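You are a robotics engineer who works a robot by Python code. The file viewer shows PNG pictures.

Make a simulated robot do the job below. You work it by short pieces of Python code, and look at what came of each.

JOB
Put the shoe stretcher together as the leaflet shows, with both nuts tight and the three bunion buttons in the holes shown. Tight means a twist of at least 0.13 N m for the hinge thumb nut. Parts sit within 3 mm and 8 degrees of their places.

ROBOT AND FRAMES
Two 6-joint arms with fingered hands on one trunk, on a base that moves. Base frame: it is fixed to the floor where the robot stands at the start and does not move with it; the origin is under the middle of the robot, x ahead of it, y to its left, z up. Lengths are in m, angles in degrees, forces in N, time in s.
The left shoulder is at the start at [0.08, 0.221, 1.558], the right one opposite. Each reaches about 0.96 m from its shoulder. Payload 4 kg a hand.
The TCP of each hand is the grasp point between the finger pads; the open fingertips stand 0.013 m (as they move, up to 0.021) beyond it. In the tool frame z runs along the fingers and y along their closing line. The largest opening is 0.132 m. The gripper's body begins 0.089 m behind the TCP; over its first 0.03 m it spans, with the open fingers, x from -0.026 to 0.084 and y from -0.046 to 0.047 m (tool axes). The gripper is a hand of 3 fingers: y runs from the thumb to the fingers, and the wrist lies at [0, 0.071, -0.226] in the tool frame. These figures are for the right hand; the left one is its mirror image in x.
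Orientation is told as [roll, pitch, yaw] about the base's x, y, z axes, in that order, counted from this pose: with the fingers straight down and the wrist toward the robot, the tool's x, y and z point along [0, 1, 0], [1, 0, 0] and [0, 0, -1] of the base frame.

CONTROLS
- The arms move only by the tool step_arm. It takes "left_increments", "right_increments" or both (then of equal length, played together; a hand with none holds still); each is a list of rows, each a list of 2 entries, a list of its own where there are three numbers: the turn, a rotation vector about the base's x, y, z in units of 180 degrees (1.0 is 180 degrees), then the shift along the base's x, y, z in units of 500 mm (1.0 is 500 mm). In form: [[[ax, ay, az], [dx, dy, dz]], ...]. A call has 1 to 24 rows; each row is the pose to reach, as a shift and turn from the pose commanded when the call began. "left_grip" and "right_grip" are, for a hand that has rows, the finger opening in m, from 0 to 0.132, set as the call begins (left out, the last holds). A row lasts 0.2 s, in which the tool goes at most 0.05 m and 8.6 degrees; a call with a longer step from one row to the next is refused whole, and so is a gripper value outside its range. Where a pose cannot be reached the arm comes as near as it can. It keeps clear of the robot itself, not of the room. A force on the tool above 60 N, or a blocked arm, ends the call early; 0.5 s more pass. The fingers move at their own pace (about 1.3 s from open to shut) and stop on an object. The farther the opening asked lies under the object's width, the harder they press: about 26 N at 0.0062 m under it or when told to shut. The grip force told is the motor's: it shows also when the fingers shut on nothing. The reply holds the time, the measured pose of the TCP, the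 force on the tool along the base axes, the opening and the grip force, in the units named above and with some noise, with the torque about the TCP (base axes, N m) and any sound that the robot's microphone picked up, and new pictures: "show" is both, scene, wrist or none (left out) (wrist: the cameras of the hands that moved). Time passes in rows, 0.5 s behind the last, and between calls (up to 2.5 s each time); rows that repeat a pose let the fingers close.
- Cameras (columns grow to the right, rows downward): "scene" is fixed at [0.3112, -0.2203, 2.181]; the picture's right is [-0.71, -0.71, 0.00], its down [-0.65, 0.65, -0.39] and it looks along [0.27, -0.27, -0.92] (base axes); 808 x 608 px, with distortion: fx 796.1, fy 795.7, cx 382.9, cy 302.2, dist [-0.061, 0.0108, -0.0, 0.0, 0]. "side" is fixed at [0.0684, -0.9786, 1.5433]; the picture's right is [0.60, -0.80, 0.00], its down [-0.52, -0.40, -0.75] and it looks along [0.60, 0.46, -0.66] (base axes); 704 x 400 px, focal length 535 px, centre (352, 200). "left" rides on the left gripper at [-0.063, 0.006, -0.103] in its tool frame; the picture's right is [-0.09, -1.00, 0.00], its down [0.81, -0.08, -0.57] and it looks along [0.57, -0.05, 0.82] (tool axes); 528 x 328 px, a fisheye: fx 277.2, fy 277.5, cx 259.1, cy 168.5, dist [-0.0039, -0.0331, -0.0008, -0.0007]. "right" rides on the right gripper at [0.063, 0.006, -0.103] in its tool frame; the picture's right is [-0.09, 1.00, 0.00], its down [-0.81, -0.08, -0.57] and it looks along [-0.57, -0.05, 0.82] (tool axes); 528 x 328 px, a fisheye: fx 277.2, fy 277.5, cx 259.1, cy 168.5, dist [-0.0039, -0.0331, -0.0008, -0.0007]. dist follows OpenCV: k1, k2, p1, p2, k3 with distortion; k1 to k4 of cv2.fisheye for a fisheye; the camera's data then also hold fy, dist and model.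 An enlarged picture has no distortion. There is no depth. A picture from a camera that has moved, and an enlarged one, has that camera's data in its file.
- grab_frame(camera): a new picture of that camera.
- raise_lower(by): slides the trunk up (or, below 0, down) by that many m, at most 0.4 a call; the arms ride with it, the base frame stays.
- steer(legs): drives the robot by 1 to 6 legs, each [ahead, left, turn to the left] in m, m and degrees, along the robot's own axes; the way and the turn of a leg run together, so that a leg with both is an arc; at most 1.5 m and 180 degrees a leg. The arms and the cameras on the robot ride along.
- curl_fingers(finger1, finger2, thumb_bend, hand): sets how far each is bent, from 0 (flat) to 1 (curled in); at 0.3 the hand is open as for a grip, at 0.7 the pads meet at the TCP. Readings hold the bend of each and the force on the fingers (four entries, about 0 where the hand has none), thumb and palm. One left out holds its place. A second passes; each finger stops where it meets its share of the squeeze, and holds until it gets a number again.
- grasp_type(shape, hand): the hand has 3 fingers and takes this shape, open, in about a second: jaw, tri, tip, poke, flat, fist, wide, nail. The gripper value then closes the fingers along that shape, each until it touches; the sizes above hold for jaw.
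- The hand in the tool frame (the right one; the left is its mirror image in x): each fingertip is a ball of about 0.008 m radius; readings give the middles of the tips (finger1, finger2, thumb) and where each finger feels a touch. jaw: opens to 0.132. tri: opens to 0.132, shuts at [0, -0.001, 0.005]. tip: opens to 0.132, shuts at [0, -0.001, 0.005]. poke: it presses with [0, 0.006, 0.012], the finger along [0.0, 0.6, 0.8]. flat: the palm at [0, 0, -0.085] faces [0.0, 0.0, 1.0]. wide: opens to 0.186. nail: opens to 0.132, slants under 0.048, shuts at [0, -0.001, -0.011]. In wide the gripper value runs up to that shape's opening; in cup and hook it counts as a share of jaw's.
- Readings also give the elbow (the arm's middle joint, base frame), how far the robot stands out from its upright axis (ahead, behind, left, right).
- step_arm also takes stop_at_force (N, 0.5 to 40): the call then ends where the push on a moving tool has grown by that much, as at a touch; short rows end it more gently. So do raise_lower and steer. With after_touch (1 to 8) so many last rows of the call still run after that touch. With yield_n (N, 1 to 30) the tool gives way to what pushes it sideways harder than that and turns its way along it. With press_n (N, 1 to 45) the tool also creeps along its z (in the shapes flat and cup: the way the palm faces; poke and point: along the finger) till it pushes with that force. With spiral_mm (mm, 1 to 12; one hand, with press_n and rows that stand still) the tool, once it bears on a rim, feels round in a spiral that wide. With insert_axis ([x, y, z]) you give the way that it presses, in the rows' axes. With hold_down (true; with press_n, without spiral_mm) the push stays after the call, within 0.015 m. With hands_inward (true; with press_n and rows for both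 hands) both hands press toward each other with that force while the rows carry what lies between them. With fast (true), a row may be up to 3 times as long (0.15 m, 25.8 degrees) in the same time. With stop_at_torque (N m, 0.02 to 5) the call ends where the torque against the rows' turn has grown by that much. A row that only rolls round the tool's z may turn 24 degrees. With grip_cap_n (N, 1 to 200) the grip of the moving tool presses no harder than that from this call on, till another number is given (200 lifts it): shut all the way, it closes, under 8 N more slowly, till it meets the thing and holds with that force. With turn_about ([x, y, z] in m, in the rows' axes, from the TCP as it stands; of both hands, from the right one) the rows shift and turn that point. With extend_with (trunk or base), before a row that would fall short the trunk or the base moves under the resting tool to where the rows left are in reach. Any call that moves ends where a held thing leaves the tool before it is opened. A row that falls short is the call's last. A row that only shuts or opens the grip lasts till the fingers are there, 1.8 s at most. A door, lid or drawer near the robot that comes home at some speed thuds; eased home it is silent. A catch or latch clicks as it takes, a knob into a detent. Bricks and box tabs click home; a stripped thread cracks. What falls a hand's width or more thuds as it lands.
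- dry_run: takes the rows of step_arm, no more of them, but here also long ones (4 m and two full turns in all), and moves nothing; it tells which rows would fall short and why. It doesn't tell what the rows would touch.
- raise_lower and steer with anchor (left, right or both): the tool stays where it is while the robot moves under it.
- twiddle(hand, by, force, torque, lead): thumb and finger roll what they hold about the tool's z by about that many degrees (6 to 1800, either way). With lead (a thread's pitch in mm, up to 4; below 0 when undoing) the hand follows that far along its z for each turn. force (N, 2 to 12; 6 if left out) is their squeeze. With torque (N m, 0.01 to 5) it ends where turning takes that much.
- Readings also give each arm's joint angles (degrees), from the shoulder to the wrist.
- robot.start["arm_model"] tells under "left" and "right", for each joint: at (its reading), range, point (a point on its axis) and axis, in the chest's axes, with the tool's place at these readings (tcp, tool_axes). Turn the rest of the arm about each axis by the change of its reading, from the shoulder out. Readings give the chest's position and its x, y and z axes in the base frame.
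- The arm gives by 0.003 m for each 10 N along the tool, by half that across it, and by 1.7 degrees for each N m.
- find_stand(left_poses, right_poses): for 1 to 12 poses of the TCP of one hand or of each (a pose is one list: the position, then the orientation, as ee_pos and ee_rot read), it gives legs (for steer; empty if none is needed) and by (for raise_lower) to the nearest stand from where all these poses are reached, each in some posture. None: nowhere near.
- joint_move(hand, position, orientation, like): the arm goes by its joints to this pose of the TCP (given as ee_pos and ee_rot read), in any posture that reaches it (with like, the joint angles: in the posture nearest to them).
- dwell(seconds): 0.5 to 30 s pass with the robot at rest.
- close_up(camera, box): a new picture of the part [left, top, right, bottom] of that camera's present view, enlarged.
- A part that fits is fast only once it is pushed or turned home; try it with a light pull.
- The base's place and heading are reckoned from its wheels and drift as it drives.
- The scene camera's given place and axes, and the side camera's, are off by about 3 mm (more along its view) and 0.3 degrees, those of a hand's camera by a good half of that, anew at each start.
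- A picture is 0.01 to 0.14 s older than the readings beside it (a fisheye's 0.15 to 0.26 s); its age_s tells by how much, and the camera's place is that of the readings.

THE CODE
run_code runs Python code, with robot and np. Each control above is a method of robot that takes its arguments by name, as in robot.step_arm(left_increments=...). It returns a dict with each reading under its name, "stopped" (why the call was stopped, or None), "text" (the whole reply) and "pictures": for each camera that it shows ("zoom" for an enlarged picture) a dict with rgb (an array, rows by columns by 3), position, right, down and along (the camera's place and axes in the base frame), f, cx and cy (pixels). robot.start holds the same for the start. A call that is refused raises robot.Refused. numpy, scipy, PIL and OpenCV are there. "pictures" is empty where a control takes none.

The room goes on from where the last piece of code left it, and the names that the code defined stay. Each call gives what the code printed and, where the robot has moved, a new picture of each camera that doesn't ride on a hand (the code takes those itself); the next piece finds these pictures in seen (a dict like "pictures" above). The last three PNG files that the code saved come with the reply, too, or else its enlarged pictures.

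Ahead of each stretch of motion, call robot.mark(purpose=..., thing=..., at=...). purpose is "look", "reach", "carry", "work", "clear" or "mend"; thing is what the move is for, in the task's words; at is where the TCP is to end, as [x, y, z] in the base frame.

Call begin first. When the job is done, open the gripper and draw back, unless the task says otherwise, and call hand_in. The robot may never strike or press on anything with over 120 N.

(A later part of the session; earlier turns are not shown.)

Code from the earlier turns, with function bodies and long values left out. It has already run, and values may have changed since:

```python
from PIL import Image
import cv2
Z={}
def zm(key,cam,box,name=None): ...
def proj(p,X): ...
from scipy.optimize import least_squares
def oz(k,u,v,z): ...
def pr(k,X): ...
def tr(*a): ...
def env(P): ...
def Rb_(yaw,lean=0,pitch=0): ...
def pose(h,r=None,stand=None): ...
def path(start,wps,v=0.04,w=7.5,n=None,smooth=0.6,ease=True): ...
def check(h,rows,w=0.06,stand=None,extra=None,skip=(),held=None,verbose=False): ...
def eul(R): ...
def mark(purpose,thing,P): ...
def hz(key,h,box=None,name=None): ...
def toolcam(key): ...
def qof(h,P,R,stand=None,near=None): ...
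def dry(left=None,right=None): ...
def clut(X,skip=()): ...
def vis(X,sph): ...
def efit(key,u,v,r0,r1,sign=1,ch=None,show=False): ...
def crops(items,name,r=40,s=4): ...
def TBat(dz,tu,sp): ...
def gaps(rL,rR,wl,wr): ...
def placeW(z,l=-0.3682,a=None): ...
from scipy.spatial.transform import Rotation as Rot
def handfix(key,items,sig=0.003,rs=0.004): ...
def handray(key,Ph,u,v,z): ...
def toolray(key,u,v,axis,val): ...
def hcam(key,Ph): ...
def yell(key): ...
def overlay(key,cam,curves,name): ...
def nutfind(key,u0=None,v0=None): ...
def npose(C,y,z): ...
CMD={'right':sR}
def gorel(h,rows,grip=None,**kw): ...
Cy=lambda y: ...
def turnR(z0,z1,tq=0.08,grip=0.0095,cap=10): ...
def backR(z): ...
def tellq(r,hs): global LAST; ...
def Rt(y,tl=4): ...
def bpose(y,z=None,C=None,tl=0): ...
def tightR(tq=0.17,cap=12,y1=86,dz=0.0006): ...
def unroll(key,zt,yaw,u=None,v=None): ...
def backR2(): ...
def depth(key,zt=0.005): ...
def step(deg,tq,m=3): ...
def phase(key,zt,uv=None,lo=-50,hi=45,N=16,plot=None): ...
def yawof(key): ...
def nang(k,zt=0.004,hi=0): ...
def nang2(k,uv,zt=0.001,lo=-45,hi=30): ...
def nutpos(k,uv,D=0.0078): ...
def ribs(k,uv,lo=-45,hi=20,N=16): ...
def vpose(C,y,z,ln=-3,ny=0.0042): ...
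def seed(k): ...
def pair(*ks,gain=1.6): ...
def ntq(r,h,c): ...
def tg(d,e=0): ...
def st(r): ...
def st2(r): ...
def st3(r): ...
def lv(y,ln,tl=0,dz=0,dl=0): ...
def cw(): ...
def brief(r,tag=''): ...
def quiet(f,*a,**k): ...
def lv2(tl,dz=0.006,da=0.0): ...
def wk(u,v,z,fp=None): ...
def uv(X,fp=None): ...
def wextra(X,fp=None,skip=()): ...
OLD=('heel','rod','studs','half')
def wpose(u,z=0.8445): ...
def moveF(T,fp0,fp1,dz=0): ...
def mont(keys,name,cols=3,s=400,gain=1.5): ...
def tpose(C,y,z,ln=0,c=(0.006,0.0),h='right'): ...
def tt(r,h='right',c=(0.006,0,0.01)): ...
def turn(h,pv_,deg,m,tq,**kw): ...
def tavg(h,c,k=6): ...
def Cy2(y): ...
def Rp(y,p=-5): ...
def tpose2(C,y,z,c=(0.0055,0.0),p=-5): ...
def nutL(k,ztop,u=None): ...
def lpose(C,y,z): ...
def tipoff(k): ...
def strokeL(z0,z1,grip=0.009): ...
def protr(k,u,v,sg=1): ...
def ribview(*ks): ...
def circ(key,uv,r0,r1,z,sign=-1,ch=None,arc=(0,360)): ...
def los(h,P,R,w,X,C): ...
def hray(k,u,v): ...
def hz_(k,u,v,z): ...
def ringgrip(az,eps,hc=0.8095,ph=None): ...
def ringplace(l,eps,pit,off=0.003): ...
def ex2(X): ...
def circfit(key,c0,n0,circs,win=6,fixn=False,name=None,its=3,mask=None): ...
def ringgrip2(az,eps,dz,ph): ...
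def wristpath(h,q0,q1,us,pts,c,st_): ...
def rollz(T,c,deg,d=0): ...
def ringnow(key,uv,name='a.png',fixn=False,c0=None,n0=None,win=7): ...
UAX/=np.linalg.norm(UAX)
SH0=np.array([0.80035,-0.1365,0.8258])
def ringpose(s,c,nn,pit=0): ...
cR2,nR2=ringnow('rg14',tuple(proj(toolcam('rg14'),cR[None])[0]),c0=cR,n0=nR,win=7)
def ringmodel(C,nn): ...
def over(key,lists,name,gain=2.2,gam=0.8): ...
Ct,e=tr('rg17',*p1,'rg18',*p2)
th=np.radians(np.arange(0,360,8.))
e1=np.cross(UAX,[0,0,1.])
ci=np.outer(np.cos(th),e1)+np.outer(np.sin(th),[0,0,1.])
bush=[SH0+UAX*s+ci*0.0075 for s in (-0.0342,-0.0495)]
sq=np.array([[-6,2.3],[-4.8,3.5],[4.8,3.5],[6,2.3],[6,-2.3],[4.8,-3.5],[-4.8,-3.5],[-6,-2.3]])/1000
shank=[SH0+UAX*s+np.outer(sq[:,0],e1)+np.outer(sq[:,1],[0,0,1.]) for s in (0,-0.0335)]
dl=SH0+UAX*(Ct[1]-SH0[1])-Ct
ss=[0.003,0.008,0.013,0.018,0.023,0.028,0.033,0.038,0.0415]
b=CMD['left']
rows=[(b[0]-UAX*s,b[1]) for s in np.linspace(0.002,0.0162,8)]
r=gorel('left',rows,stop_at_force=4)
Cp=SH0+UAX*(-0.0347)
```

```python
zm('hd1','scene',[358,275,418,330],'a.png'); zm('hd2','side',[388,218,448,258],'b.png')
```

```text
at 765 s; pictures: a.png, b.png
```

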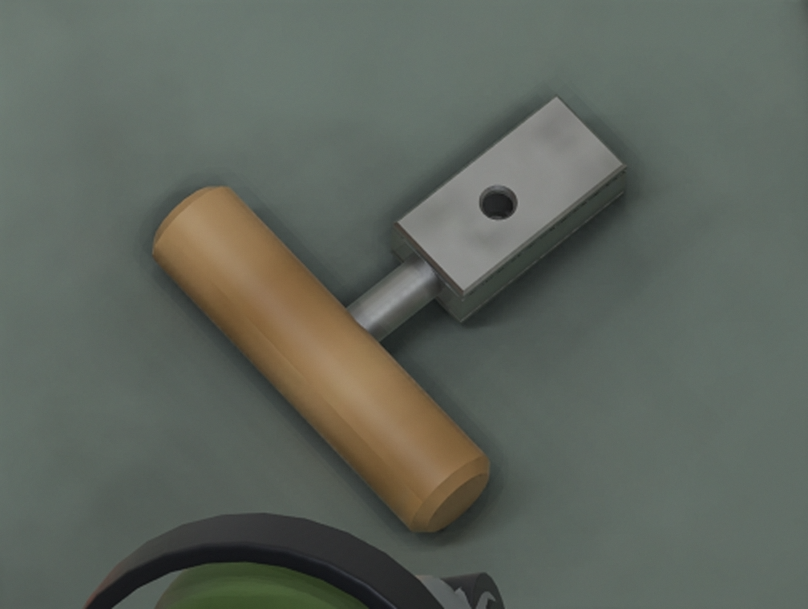

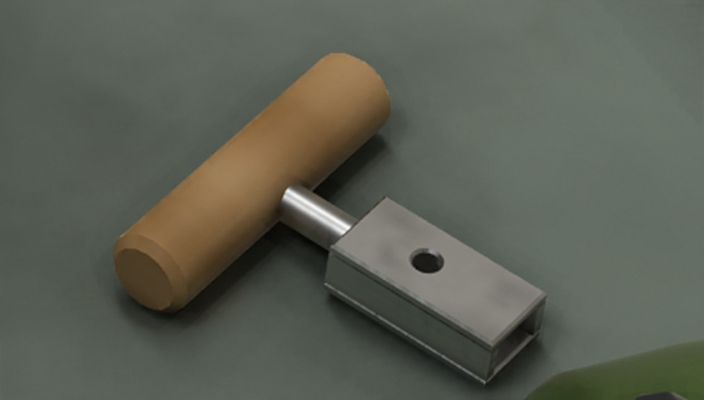

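```python
HP={}
for nm,a_ in (('hole',(498,202,426.5,260)),('mouthF',(557,96,546,294)),('mouthN',(625,166,492,345)),('backF',(397,221,387,197)),('backN',(464,293,331,249)),('barN',(459,502,146,279))):
    HP[nm],e=tr('hd1',a_[0],a_[1],'hd2',a_[2],a_[3]); print(nm,HP[nm].round(4),e)
mo=(HP['mouthF']+HP['mouthN'])/2; bk=(HP['backF']+HP['backN'])/2; ax=(bk-mo); print('len',np.linalg.norm(ax),'dir',ax/np.linalg.norm(ax),np.degrees(np.arctan2(ax[1],ax[0])),'w',np.linalg.norm(HP['mouthF']-HP['mouthN']),np.linalg.norm(HP['backF']-HP['backN']),'hole from mouth',np.linalg.norm(HP['hole']-mo),'bar',(HP['barN']-mo)@ax/np.linalg.norm(ax))
for dz in (0.012,0.013,0.014): print(dz,pr('hd2',HP['mouthN']-[0,0,dz]),pr('hd2',HP['backN']-[0,0,dz]))
circ('hd1',(498,202),14,24,HP['hole'][2],sign=1); zm('hd3','side',[424,242,442,258],'a.png')
```

```text
hole [ 0.9515 -0.2038  0.8141] [0.0, 0.0]
mouthF [ 0.9688 -0.2189  0.8124] [0.16, 0.16]
mouthN [ 0.9532 -0.2266  0.8124] [0.06, 0.06]
backF [ 0.9522 -0.1863  0.8144] [0.03, 0.03]
backN [ 0.9366 -0.1939  0.8136] [0.29, 0.29]
barN [ 0.9024 -0.1839  0.809 ] [0.12, 0.12]
len 0.03666227031210496 dir [-0.4523  0.8908  0.0443] 116.92129506965536 w 0.017449963512030795 0.01740363182272596 hole from mouth 0.021299204686578616 bar 0.06100551946113655
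0.012 [[485.5523 389.0976]] [[327.5264 292.2799]]
0.013 [[485.0432 392.7297]] [[327.1271 295.9125]]
0.014 [[484.5348 396.357 ]] [[326.7282 299.5404]]
hd1 centre [ 0.9515 -0.2037] D 6.46 mm res 0.03
at 765 s; pictures: a.png
```

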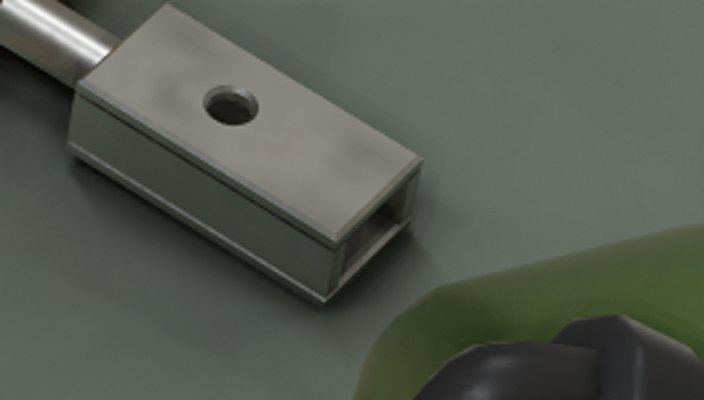

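```python
hax=np.r_[ax[:2],0]/np.linalg.norm(ax[:2]); hyaw=np.degrees(np.arctan2(hax[1],hax[0]))
HG=np.r_[(mo+hax*0.0215)[:2],0.8005+0.0114+0.0045]; RH=Rb_(hyaw+90)
PREH=(HG+[0,0,0.022],RH); print(HG,qof('right',*PREH).round(),qof('right',(0.8,-0.11,0.835),Rb_(179.4)).round(),qof('right',(0.8,-0.146,0.835),Rb_(179.4)).round())
CMD['right']=pose('right'); bR=CMD['right']
rowsR=path(bR,[(np.array([0.925,-0.40,0.905]),Rb_(172,-3)),(PREH[0]+[0,-0.02,0.03],Rb_(hyaw+86)),PREH],v=0.04,w=7.5)
def ex3(X): return {**wextra(X),**clut(X,OLD+('ring','handle'))}
check('right',rowsR,0.03,extra=ex3)
bL=CMD['left']; LPARK=(np.array([0.803,0.02,0.905]),bL[1]); up=-bL[1][:,2]
rowsL=[(bL[0]+[-0.0008,0,-0.0006],bL[1])]*2+path(bL,[(bL[0]+up*0.045+[0,0.004,0],bL[1]),LPARK],v=0.035)
check('left',rowsL[3:],0.056,extra=ex3); print(gaps(rowsL,rowsR,0.056,0.03))
for l in (-0.10,-0.146): print(gaps([LPARK],[(np.array([0.8,l,0.835]),Rb_(179.4))],0.056,0.02))
dry(left=rowsL,right=rowsR)
```

```text
[ 0.9513 -0.2036  0.8164] [ -14.   15.   64.   -8.  -39. -168.] [ -40.   12.   67.  -39.  -63. -106.] [ -37.    7.   74.  -38.  -63. -109.]
right 11 rows; margin 4, min elbow 64, max dq 7, clearance (0.0259, 'table', 16, 10) end q [ -14.   15.   64.   -8.  -39. -168.]
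left 7 rows; margin 18, min elbow 81, max dq 5, clearance (0.0275, 'w_rod', 22, 0) end q [   5.    8.   81. -139.   68.  -40.]
[0.301 0.285 0.26  0.243 0.236 0.229 0.219 0.212 0.199 0.19  0.181]
[0.07]
[0.109]
every row is in reach
at 765 s; pictures: scene, side
```

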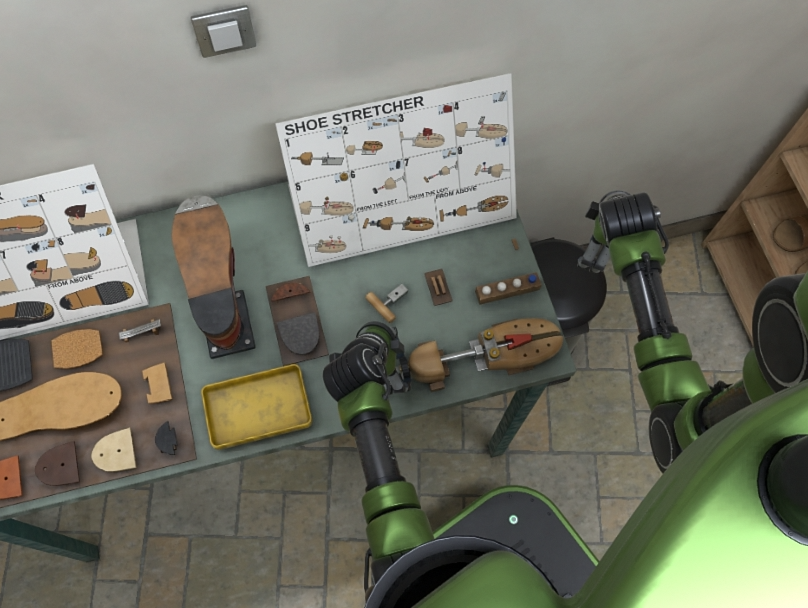

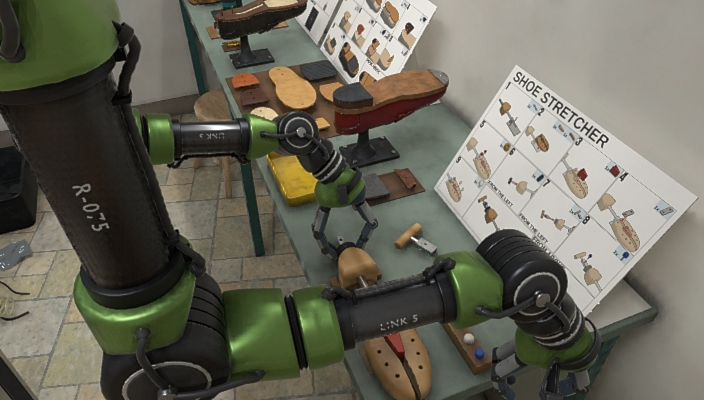

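```python
mark('clear','black ring',LPARK[0]); r=gorel('left',rowsL,0.056,grip_cap_n=200)
zm('sh9','scene',[378,355,418,385],'a.png'); zm('sh10','side',[326,224,372,260],'b.png'); hz('sh11','left',[215,120,315,220],'c.png')
```

```text
left t=767.0 [0.803  0.0214 0.904 ] yaw 167.3 lean 19.0 pitch 2.2 F [-0.5 -0.4 -1. ] M [ 0.01  0.03 -0.03] w 0.0553 g 0.0 ff [0.1, 0.0, 0.0, 0.0, 0.0, 0.0] q [5.6, 7.7, 0.0, 82.1, -138.5, 68.5, -40.8]
  > left joints allow a turn about the tool's z of: [90.0, -30.0]
  > stops so far: 1, the hardest at 66 N
at 767 s; pictures: scene, side, a.png, b.png, c.png
```

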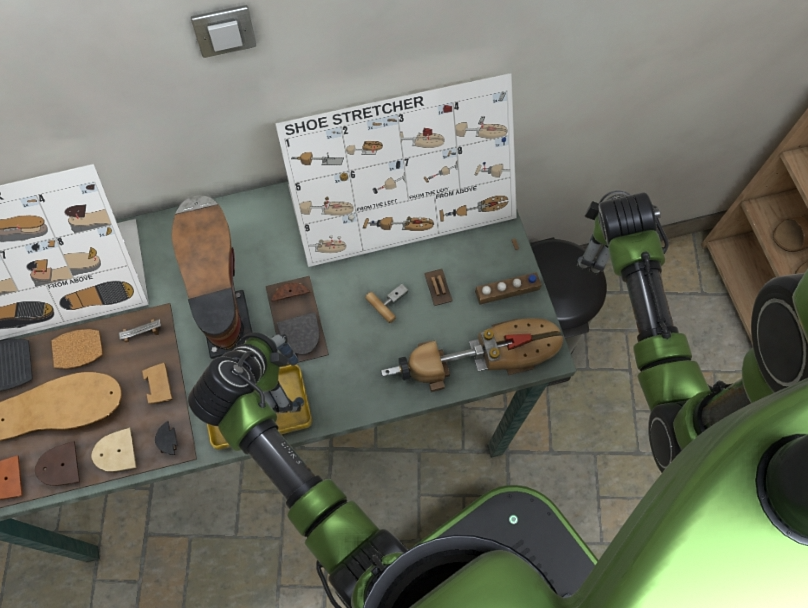

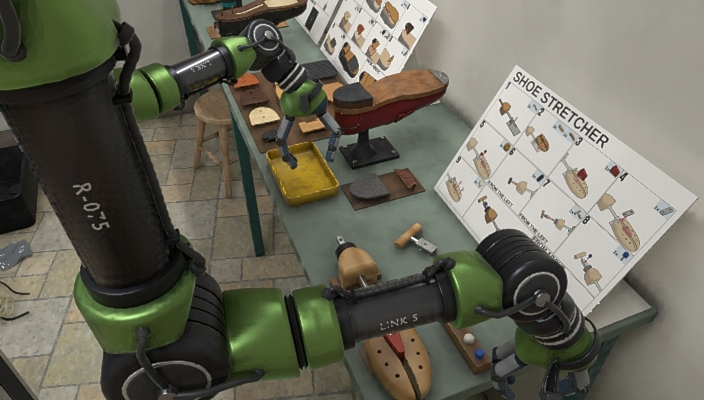

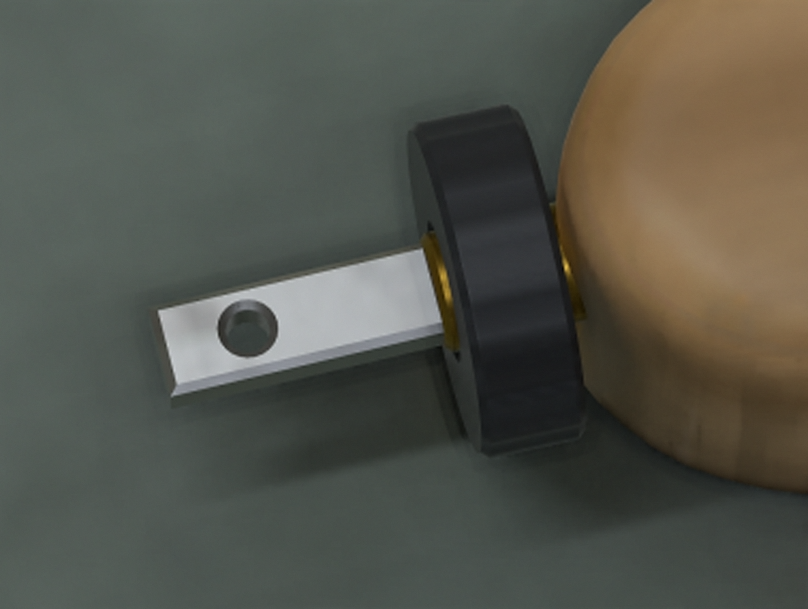

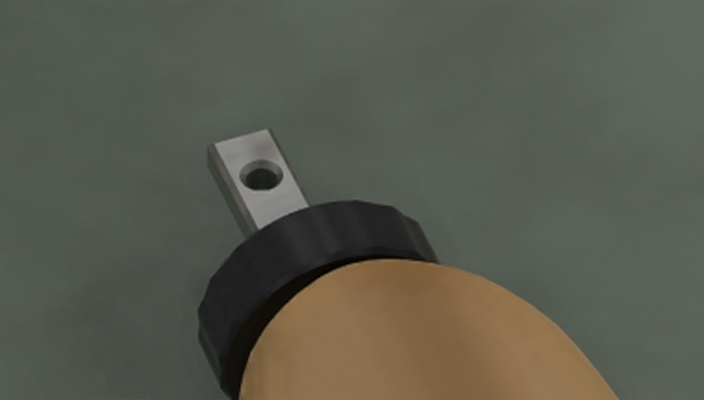

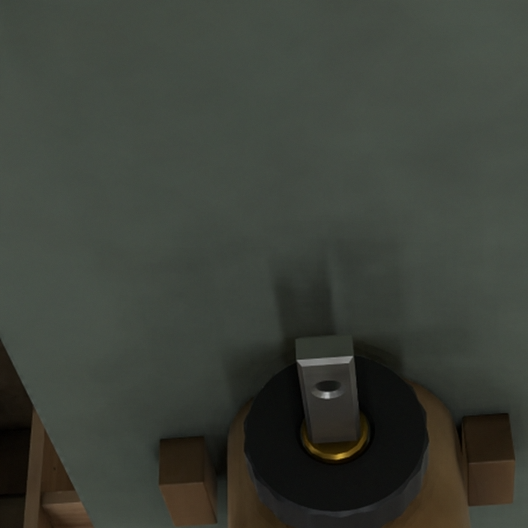

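```python
SK={}
for nm,a_ in (('hole',(247.5,328,261,175)),('far',(158.5,310,268,128)),('near',(177,384,215,143))):
    SK[nm],e=tr('sh9',a_[0],a_[1],'sh10',a_[2],a_[3]); print(nm,SK[nm].round(4),e)
f2=oz('sh9',421,249,0.8293); n2=oz('sh9',439,322,0.8293); f1=oz('sh9',158.5,310,0.8293); n1=oz('sh9',177,384,0.8293)
u_ax=((f1+n1)-(f2+n2)); u_ax/=np.linalg.norm(u_ax); print((f1+n1)/2,(f2+n2)/2,u_ax,np.degrees(np.arctan2(u_ax[1],u_ax[0])))
zm('w4','scene',[420,305,570,400],'a.png')
mark('reach','T-handle',PREH[0]); r=gorel('right',rowsR,0.029); tt(r)
hz('hd4','right',None,'b.png'); hz('hd5','right',[195,90,335,230],'c.png')
```

```text
hole [ 0.8019 -0.1466  0.8293] [0.08, 0.08]
far [ 0.8069 -0.1368  0.8294] [0.02, 0.02]
near [ 0.7974 -0.1366  0.8293] [0.02, 0.02]
[ 0.8021 -0.1367  0.8293] [ 0.8016 -0.1694  0.8293] [0.0158 0.9999 0.    ] 89.09220808729532
right t=769.8 [ 0.95   -0.2014  0.8382] yaw -153.0 lean -0.1 pitch 0.3 F [0.1 0.9 0.2] M [-0.03  0.04 -0.01] w 0.0298 g 0.0 ff [0.0, 0.0, 0.0, 0.1, 0.1, 0.0] q [-14.0, 13.9, 0.0, 65.3, -7.7, -39.7, -167.9]
  > right joints allow a turn about the tool's z of: [100.0, 0.0]
  > stops so far: 1, the hardest at 66 N
  tips [[11.9, 22.2, 5.5], [-12.4, 23.7, 5.2], [0.1, -24.3, 3.2]] touch [] bend [0.61, 0.61, 0.61] T -0.013
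at 770 s; pictures: scene, side, a.png, b.png, c.png
```

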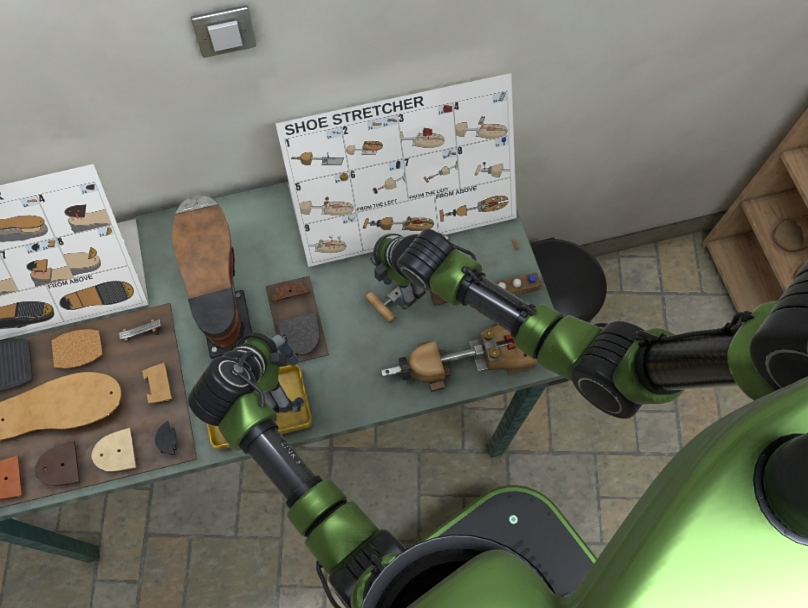

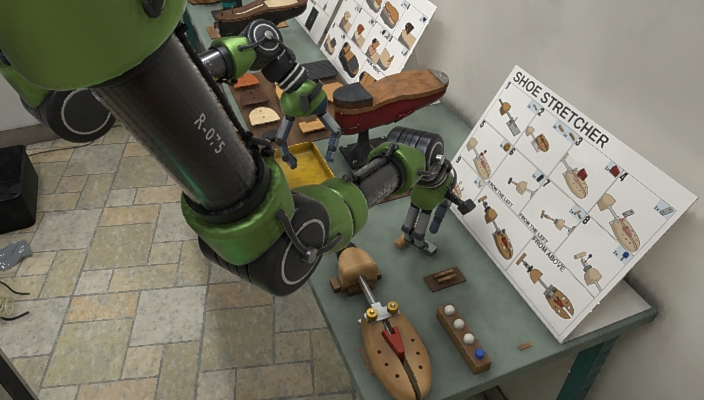

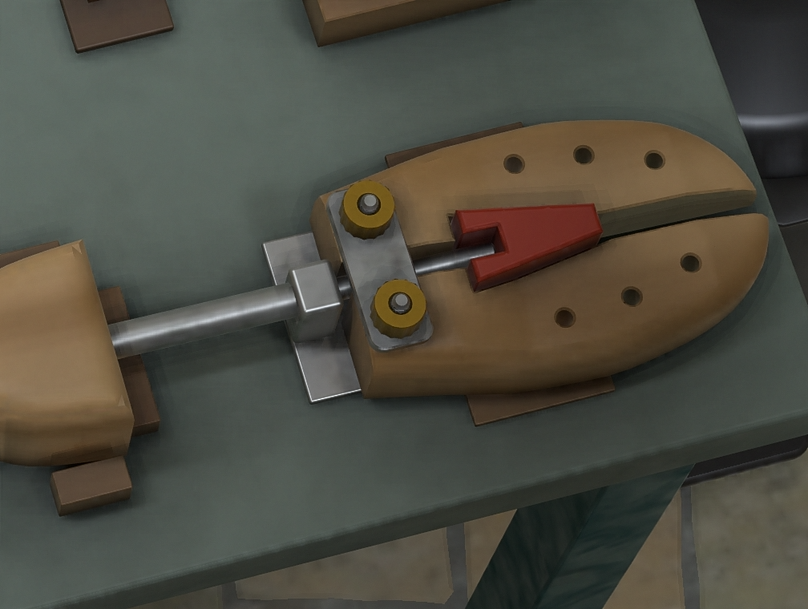

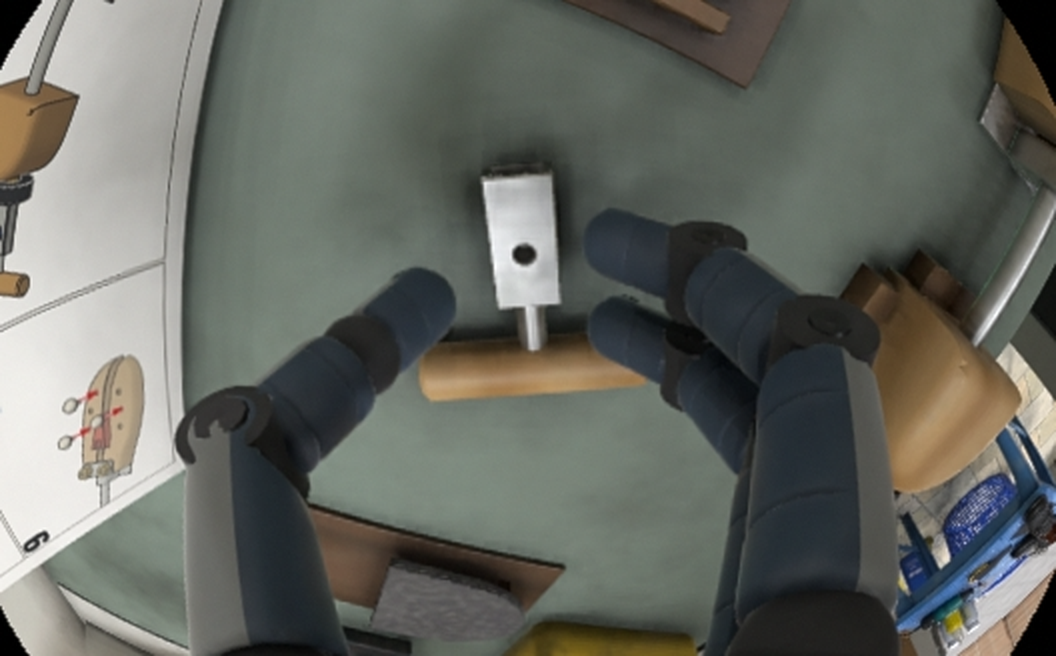

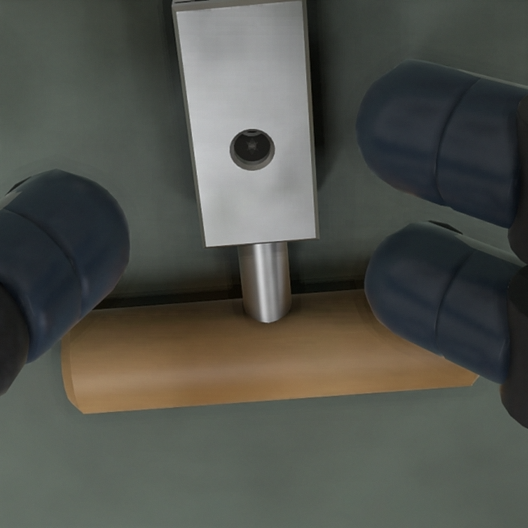

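```python
hz('hd6','right',[215,72,305,162],'a.png'); zm('hd7','scene',[382,280,412,306],'b.png')
```

```text
at 770 s; pictures: a.png, b.png
```

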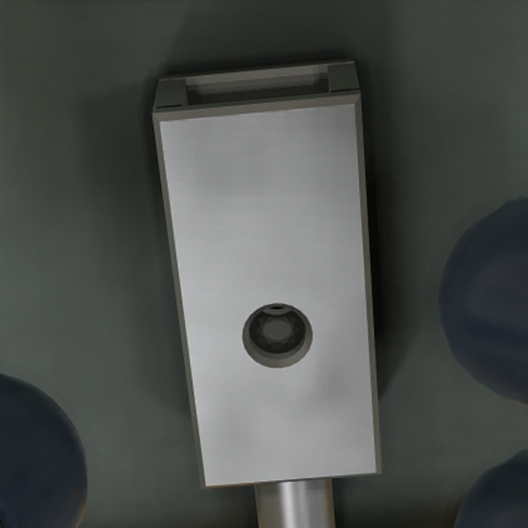

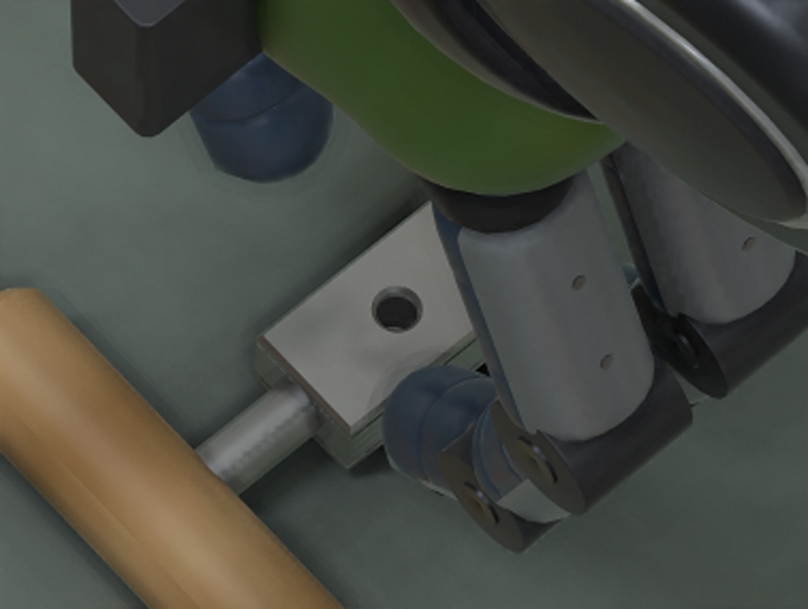

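```python
h0=oz('hd7',397.5,309,0.8138); bF=oz('hd7',263,336,0.8143); bN=oz('hd7',353,428,0.8143); print('w',np.linalg.norm(bF-bN),'back',np.linalg.norm((bF+bN)/2-h0))
mF=oz('hd1',556,98,0.813); mN=oz('hd1',620,165,0.813); print('w',np.linalg.norm(mF-mN),'mouth',np.linalg.norm((mF+mN)/2-oz('hd1',498,202,0.8138)))
def subc(key,pts,win=5):
    g=Z[key]['rgb'].astype(np.float32).mean(2); return cv2.cornerSubPix(g,np.array(pts,np.float32).reshape(-1,1,2),(win,win),(-1,-1),(3,40,0.01)).reshape(-1,2)
SW=np.linalg.norm(bF-bN); SB=np.linalg.norm((bF+bN)/2-h0)
def sockfit(key,uv,SM=None,t0=(0,0,0.025),rp=0.03):
    "uv: mouth-thumb side, mouth-finger side, back-thumb, back-finger, hole (None where hidden)"
    cam=toolcam(key); idx=[i for i,p in enumerate(uv) if p is not None]; U=np.array([uv[i] for i in idx],float)
    def mod(m): return np.array([[m,-SW/2,0],[m,SW/2,0],[-SB,-SW/2,0],[-SB,SW/2,0],[0,0,0]])[idx]
    def f(x):
        Q=Rot.from_rotvec(x[3:6]).as_matrix(); return np.r_[(proj(cam,x[:3]+mod(SM or x[6])@Q.T)-U).ravel()/0.6,x[3:5]/rp,(x[6]-0.0206)*100]
    s=least_squares(f,np.r_[t0,0,0,0,0.0206],x_scale=[1e-3]*3+[1e-2]*3+[1e-3]); x=s.x
    print(key,'hole in tool',(x[:3]*1000).round(2),'rot',np.degrees(x[3:6]).round(2),'mouth %.2f'%(x[6]*1000),'res',np.abs(s.fun[:-3]*0.6).max().round(2)); return x[:3],Rot.from_rotvec(x[3:6]).as_matrix(),x[6]
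c4=subc('hd6',[(160,122),(355,104),(205,486),(376,473)]); hc=efit('hd6',277.5,335.5,28,40,sign=1); print(c4,hc)
tS,QS,SM=sockfit('hd6',list(c4)+[hc[:2]])
P,R=pose('right'); print(P+R@tS, CMD['right'][0]-P)
```

```text
w 0.01705303590681759 back 0.01539777765271566
w 0.016491500616040183 mouth 0.02045986371660741
[[160.     122.    ]
 [354.2336 103.3322]
 [205.5152 486.0175]
 [375.5646 472.4994]] (277.0, 335.2, 64.8, 70.2, 0.1)
hd6 hole in tool [-0.78  1.72 26.3 ] rot [ 0.55 -3.8   0.21] mouth 20.98 res 0.38
[ 0.948  -0.2015  0.8119] [ 0.0013 -0.0022  0.0002]
at 770 s; pictures: none, as the robot has not moved
```

```python
b=CMD['right']; sh_=b[1]@np.array([tS[0]+0.0005,tS[1]+0.0005,0]); G=b[0]+sh_
rows=[(b[0]+sh_*u+[0,0,-z],b[1]) for u,z in ((0.5,0.005),(0.9,0.010),(1,0.015),(1,0.019),(1,0.0205),(1,0.022),(1,0.023),(1,0.024),(1,0.025),(1,0.026))]
mark('reach','T-handle',G+[0,0,-0.0235]); r=gorel('right',rows,stop_at_force=2); tt(r)
hz('hd8','right',[195,85,335,225],'a.png'); zm('hd9','side',[398,225,448,262],'b.png')
```

```text
right t=772.2 [ 0.9497 -0.2025  0.8147] yaw -153.1 lean -0.2 pitch 0.2 F [-0.8 -0.   1.9] M [ 0.02  0.06 -0.01] w 0.0299 g 0.0 ff [0.0, 1.1, 0.0, 0.1, 0.7, 0.0] q [-13.9, 15.1, 0.0, 59.2, -8.4, -34.9, -167.0]
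  > right joints allow a turn about the tool's z of: [80.0, 0.0]
  > stops so far: 1, the hardest at 66 N
  tips [[11.9, 22.2, 5.5], [-12.4, 23.7, 5.2], [0.1, -24.3, 3.2]] touch [None, [-9.6, 23.1, 14.8], [2.9, -26.0, 13.8]] bend [0.61, 0.61, 0.61] T -0.006
at 772 s; pictures: scene, side, a.png, b.png
```

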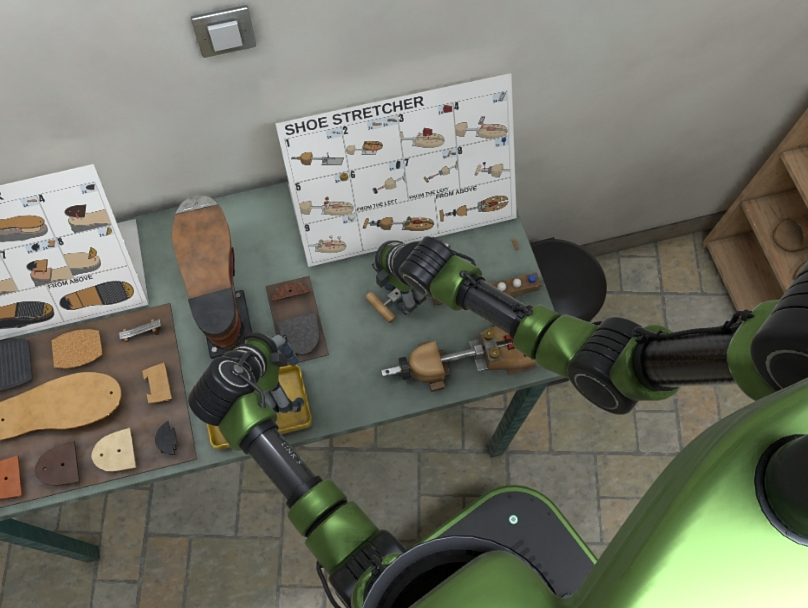

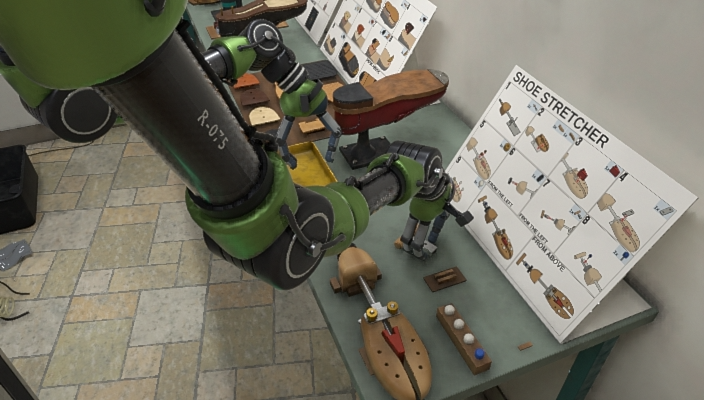

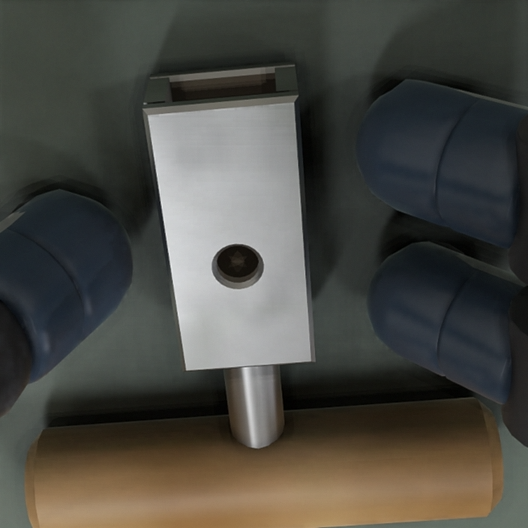

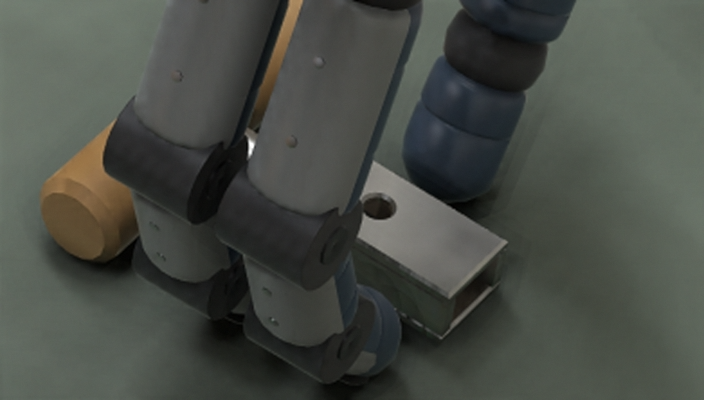

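```python
def sockauto(key,t,Q,hide=()):
    cam=toolcam(key); M=np.array([[SM,-SW/2,0],[SM,SW/2,0],[-SB,-SW/2,0],[-SB,SW/2,0],[0,0,0]]); p=proj(cam,t+M@Q.T); return p
c4=subc('hd8',[(149,114),(295,102),(187,370),(311,362)],4); hc=efit('hd8',237.5,266,19,30,sign=1); tS,QS,_=sockfit('hd8',list(c4)+[hc[:2]],SM=SM,t0=(0,0,0.002))
b=CMD['right']; r=gorel('right',[b]*3,0.010,grip_cap_n=14); tt(r)
hz('hd10','right',[195,85,335,225],'a.png')
```

```text
hd8 hole in tool [-1.53 -0.44  1.22] rot [ 0.17 -2.5   0.03] mouth 20.60 res 0.39
right t=773.3 [ 0.9495 -0.203   0.813 ] yaw -153.1 lean -0.1 pitch 0.2 F [0.2 0.2 1.9] M [-0.04  0.    0.01] w 0.0171 g 13.8 ff [7.2, 6.0, 0.1, 0.0, 11.6, 0.1] q [-13.9, 15.1, 0.0, 59.1, -8.5, -34.7, -166.9]
  > right joints allow a turn about the tool's z of: [80.0, 0.0]
  > stops so far: 1, the hardest at 66 N
  tips [[11.6, 16.1, 5.6], [-11.8, 16.6, 5.1], [0.7, -14.2, 2.7]] touch [[11.9, 11.1, 5.9], [-11.5, 10.7, 5.2], [0.5, -8.4, 3.7]] bend [0.65, 0.65, 0.66] T 0.008
at 773 s; pictures: scene, side, a.png
```

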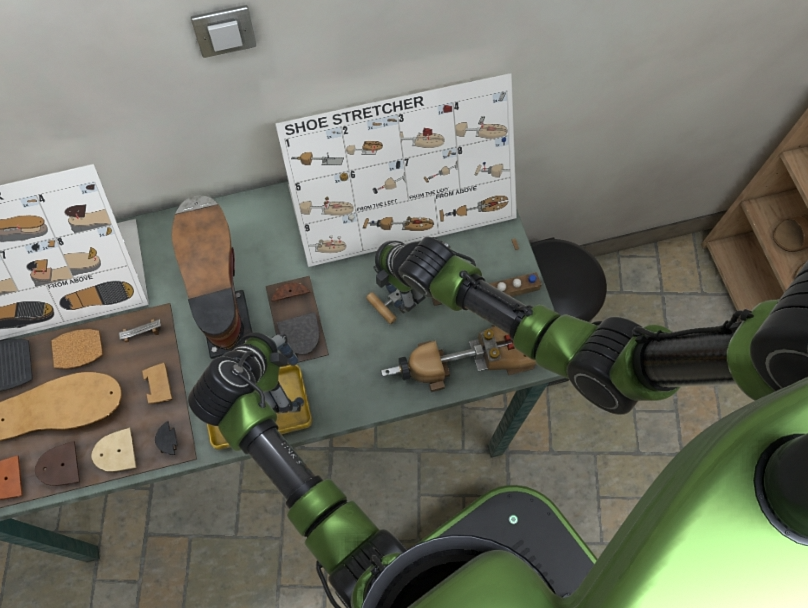

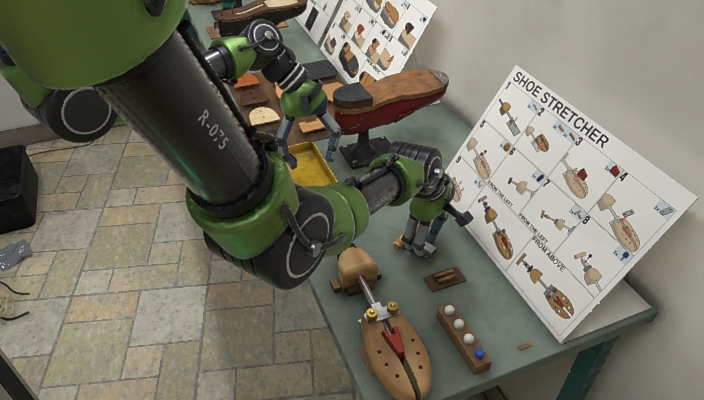

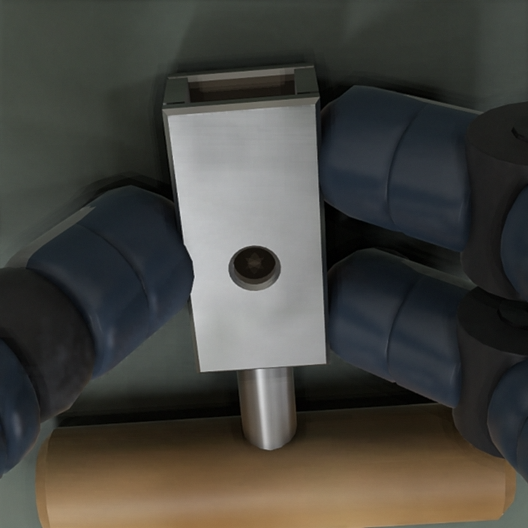

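```python
def sockre(key,t,Q,win=4):
    cam=toolcam(key); M=np.array([[SM,-SW/2,0],[SM,SW/2,0],[-SB,-SW/2,0],[-SB,SW/2,0],[0,0,0]]); p=proj(cam,t+M@Q.T)
    c4=subc(key,p[:4],win); s=cam['f']/1045*1.0; hc=efit(key,*p[4],0.0022*cam['f']/0.125,0.0040*cam['f']/0.125,sign=1); print(c4.round(1).tolist(),hc)
    return sockfit(key,list(c4)+[hc[:2]],SM=SM,t0=t)[:2]
c4=subc('hd10',[(168,115),(315,103),(201,372),(325,364)],4); hc=efit('hd10',254.5,267.5,19,30,sign=1); tS,QS,_=sockfit('hd10',list(c4)+[hc[:2]],SM=SM,t0=(0,0,0.002))
b=CMD['right']; rows=[(b[0]+[0,0,z],b[1]) for z in (0.004,0.010,0.016)]
mark('carry','T-handle',rows[-1][0]); r=gorel('right',rows); tt(r)
hz('hd11','right',[195,85,335,225],'a.png'); zm('hd12','side',[398,220,448,257],'b.png')
```

```text
hd10 hole in tool [-1.95  1.69  1.25] rot [ 0.33 -3.17  0.81] mouth 20.60 res 0.32
right t=774.4 [ 0.9502 -0.2061  0.8295] yaw -153.1 lean -0.1 pitch 0.2 F [-0.5 -0.3 -1.4] M [-0.02  0.01 -0.01] w 0.0175 g 14.3 ff [6.0, 5.9, 0.0, 0.0, 12.1, 0.0] q [-13.6, 13.8, 0.0, 63.8, -7.6, -38.0, -168.1]
  > right joints allow a turn about the tool's z of: [100.0, 0.0]
  > stops so far: 1, the hardest at 66 N
  tips [[11.6, 15.9, 3.6], [-11.8, 16.6, 5.1], [0.7, -14.2, 2.7]] touch [[11.9, 10.1, 4.6], [-10.0, 10.1, 3.8], [-0.4, -8.4, 2.6]] bend [0.65, 0.65, 0.66] T -0.006
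at 774 s; pictures: scene, side, a.png, b.png
```

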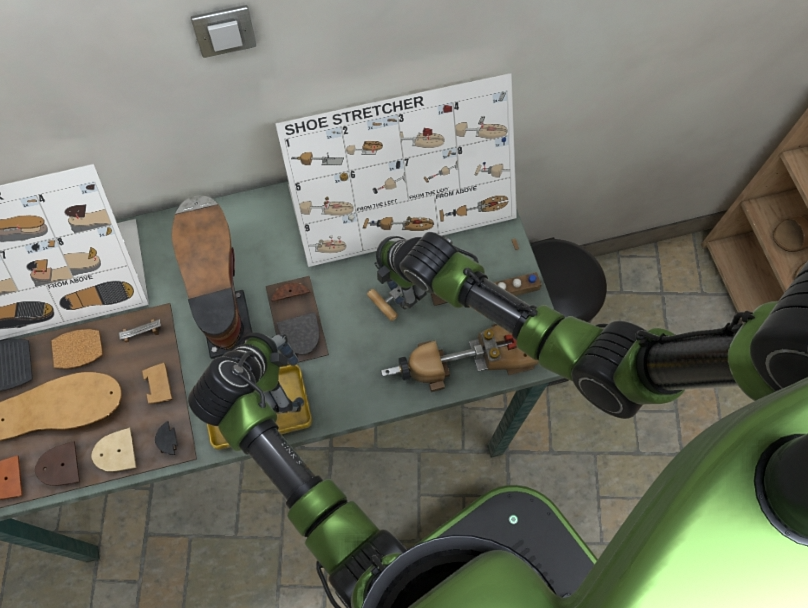

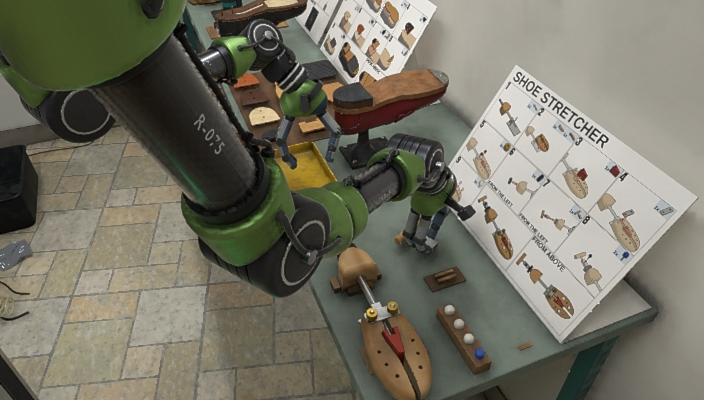

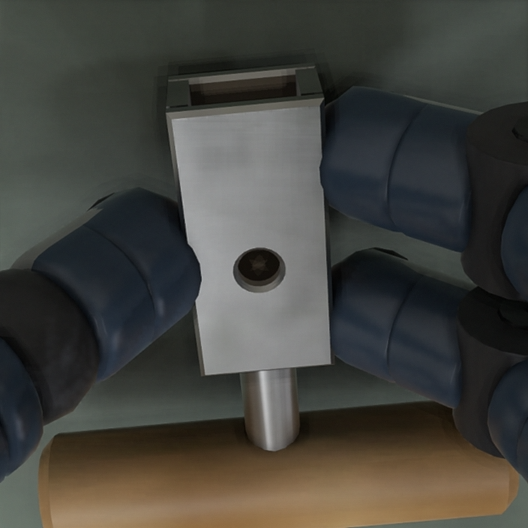

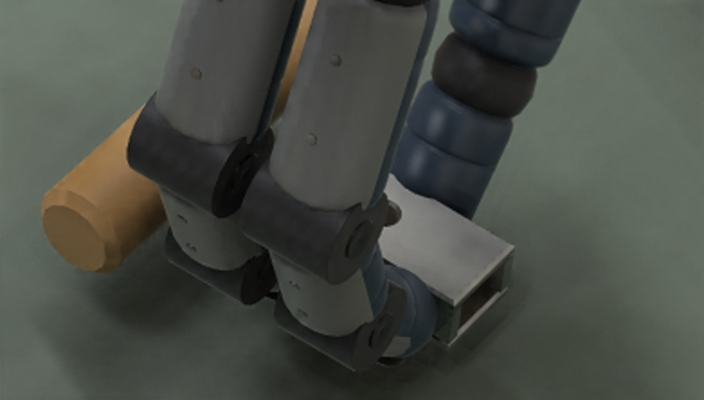

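```python
c4=subc('hd11',[(172,119),(319,106),(205,375),(330,365)],4); hc=efit('hd11',259.5,269.5,19,30,sign=1); tS2,QS2,_=sockfit('hd11',list(c4)+[hc[:2]],SM=SM,t0=(0,0,0.002),rp=0.1)
hz('hd13','right',[185,90,345,250],'a.png')
W=Image.new('RGB',(1056,528)); W.paste(Image.fromarray(Z['hd10']['rgb']),(0,0)); W.paste(Image.fromarray(Z['hd11']['rgb']),(528,0)); W.save('b.png')
a0=Z['hd10']['rgb'].astype(float).mean(2); a1=Z['hd11']['rgb'].astype(float).mean(2); Image.fromarray(np.clip(np.stack([a0,a1,a1],2)*1.6,0,255).astype(np.uint8)).resize((900,900)).save('b.png')
```

```text
hd11 hole in tool [-2.15  2.26  0.94] rot [ 2.24 -2.81  0.65] mouth 20.60 res 0.14
at 774 s; pictures: a.png, b.png
```

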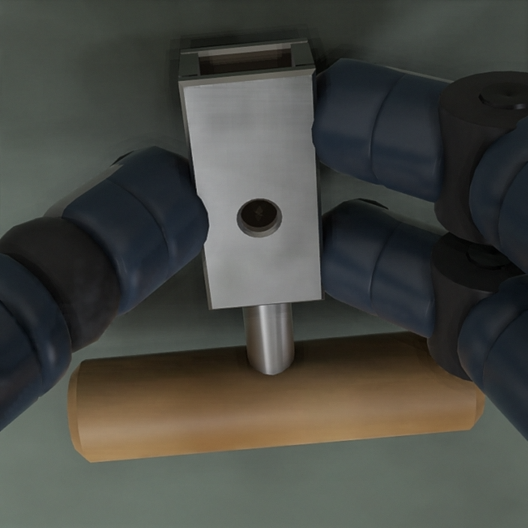

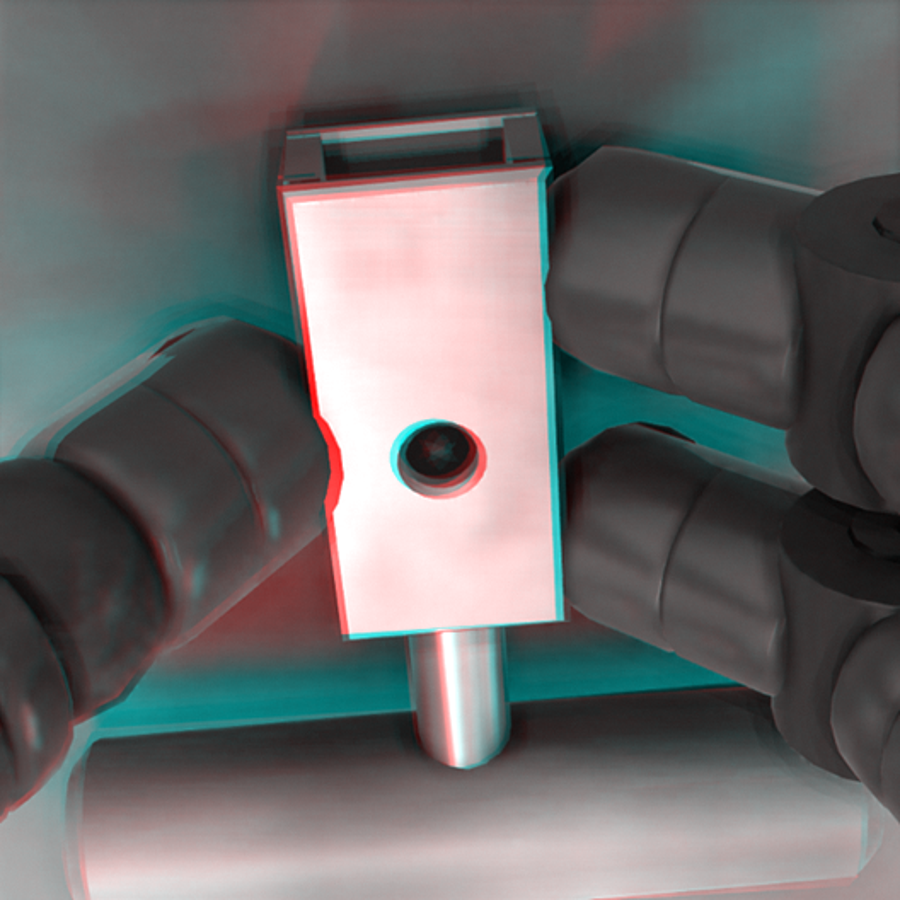

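```python
UAX=u_ax.copy(); HOLE=np.array([SK['hole'][0],SK['hole'][1],0.8293])
def sockpose(s,t,Q,ztop=0.8318):
    "socket hole s beyond the shank hole"
    Rs=np.c_[-UAX,np.cross([0,0,-1.],-UAX),[0,0,-1.]]; R=Rs@Q.T; return np.r_[(HOLE+UAX*s)[:2],ztop]-R@t,R
Qh=Rot.from_rotvec(np.radians([2.6,-2.6,0.65])).as_matrix()
PH=sockpose(0.011+0.0213+0.008,tS2,Qh); print(PH[0],eul(PH[1]))
b=CMD['right']; rows=path(b,[(np.array([0.93,-0.17,0.848]),Rb_(200)),(np.array([0.865,-0.108,0.848]),Rb_(187)),(PH[0]+[0.012,0.002,0.008],PH[1]),PH],v=0.03,w=6,smooth=0.5)
check('right',rows,0.018,extra=ex3); print(gaps([CMD['left']],rows,0.056,0.018))
hp=np.array([[x,y,z] for x in (0.0213,-0.0157) for y in (-0.009,0.009) for z in (0,0.012)]+[[x,y,z] for x in (-0.032,-0.048) for y in (-0.035,0.035) for z in (-0.002,0.014)]); hpt=tS2+hp@Qh.T
print([round(min(float(v.min()) for v in {**env(T[0]+hpt@T[1].T),**ex3(T[0]+hpt@T[1].T)}.values()),4) for T in rows])
if dry(right=rows):
    mark('carry','T-handle',PH[0]); r=gorel('right',rows); tt(r)
    hz('hd14','right',[185,30,345,190],'a.png'); hz('hd15','left',[205,130,325,250],'b.png'); zm('hd16','scene',[345,345,425,405],'c.png')
```

```text
[ 0.8049 -0.1085  0.8327] yaw 179.7 lean 2.6 pitch 2.6
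right 9 rows; margin 10, min elbow 63, max dq 10, clearance (0.0087, 'w_rod', 16, 7) end q [ -39.   15.   63.  -37.  -64. -109.]
[0.167 0.145 0.123 0.101 0.08  0.067 0.063 0.064 0.067]
[0.0201, 0.0297, 0.0332, 0.0326, 0.0208, 0.0147, 0.0104, 0.0099, 0.0091]
every row is in reach
right t=777.2 [ 0.8056 -0.1068  0.8339] yaw 179.7 lean 2.3 pitch 2.7 F [-0.2 -0.2 -1. ] M [-0.01  0.02  0.02] w 0.0175 g 13.5 ff [6.1, 5.9, 0.0, 0.0, 12.1, 0.1] q [-38.8, 14.5, 0.0, 64.1, -36.7, -64.5, -108.9]
  > right joints allow a turn about the tool's z of: [80.0, -40.0]
  > stops so far: 1, the hardest at 66 N
  tips [[11.6, 15.9, 3.6], [-11.8, 16.6, 5.1], [0.7, -14.2, 2.7]] touch [[12.4, 10.5, 3.8], [-10.9, 10.8, 4.0], [0.1, -8.4, 2.8]] bend [0.65, 0.65, 0.66] T 0.021
at 777 s; pictures: scene, side, a.png, b.png, c.png
```

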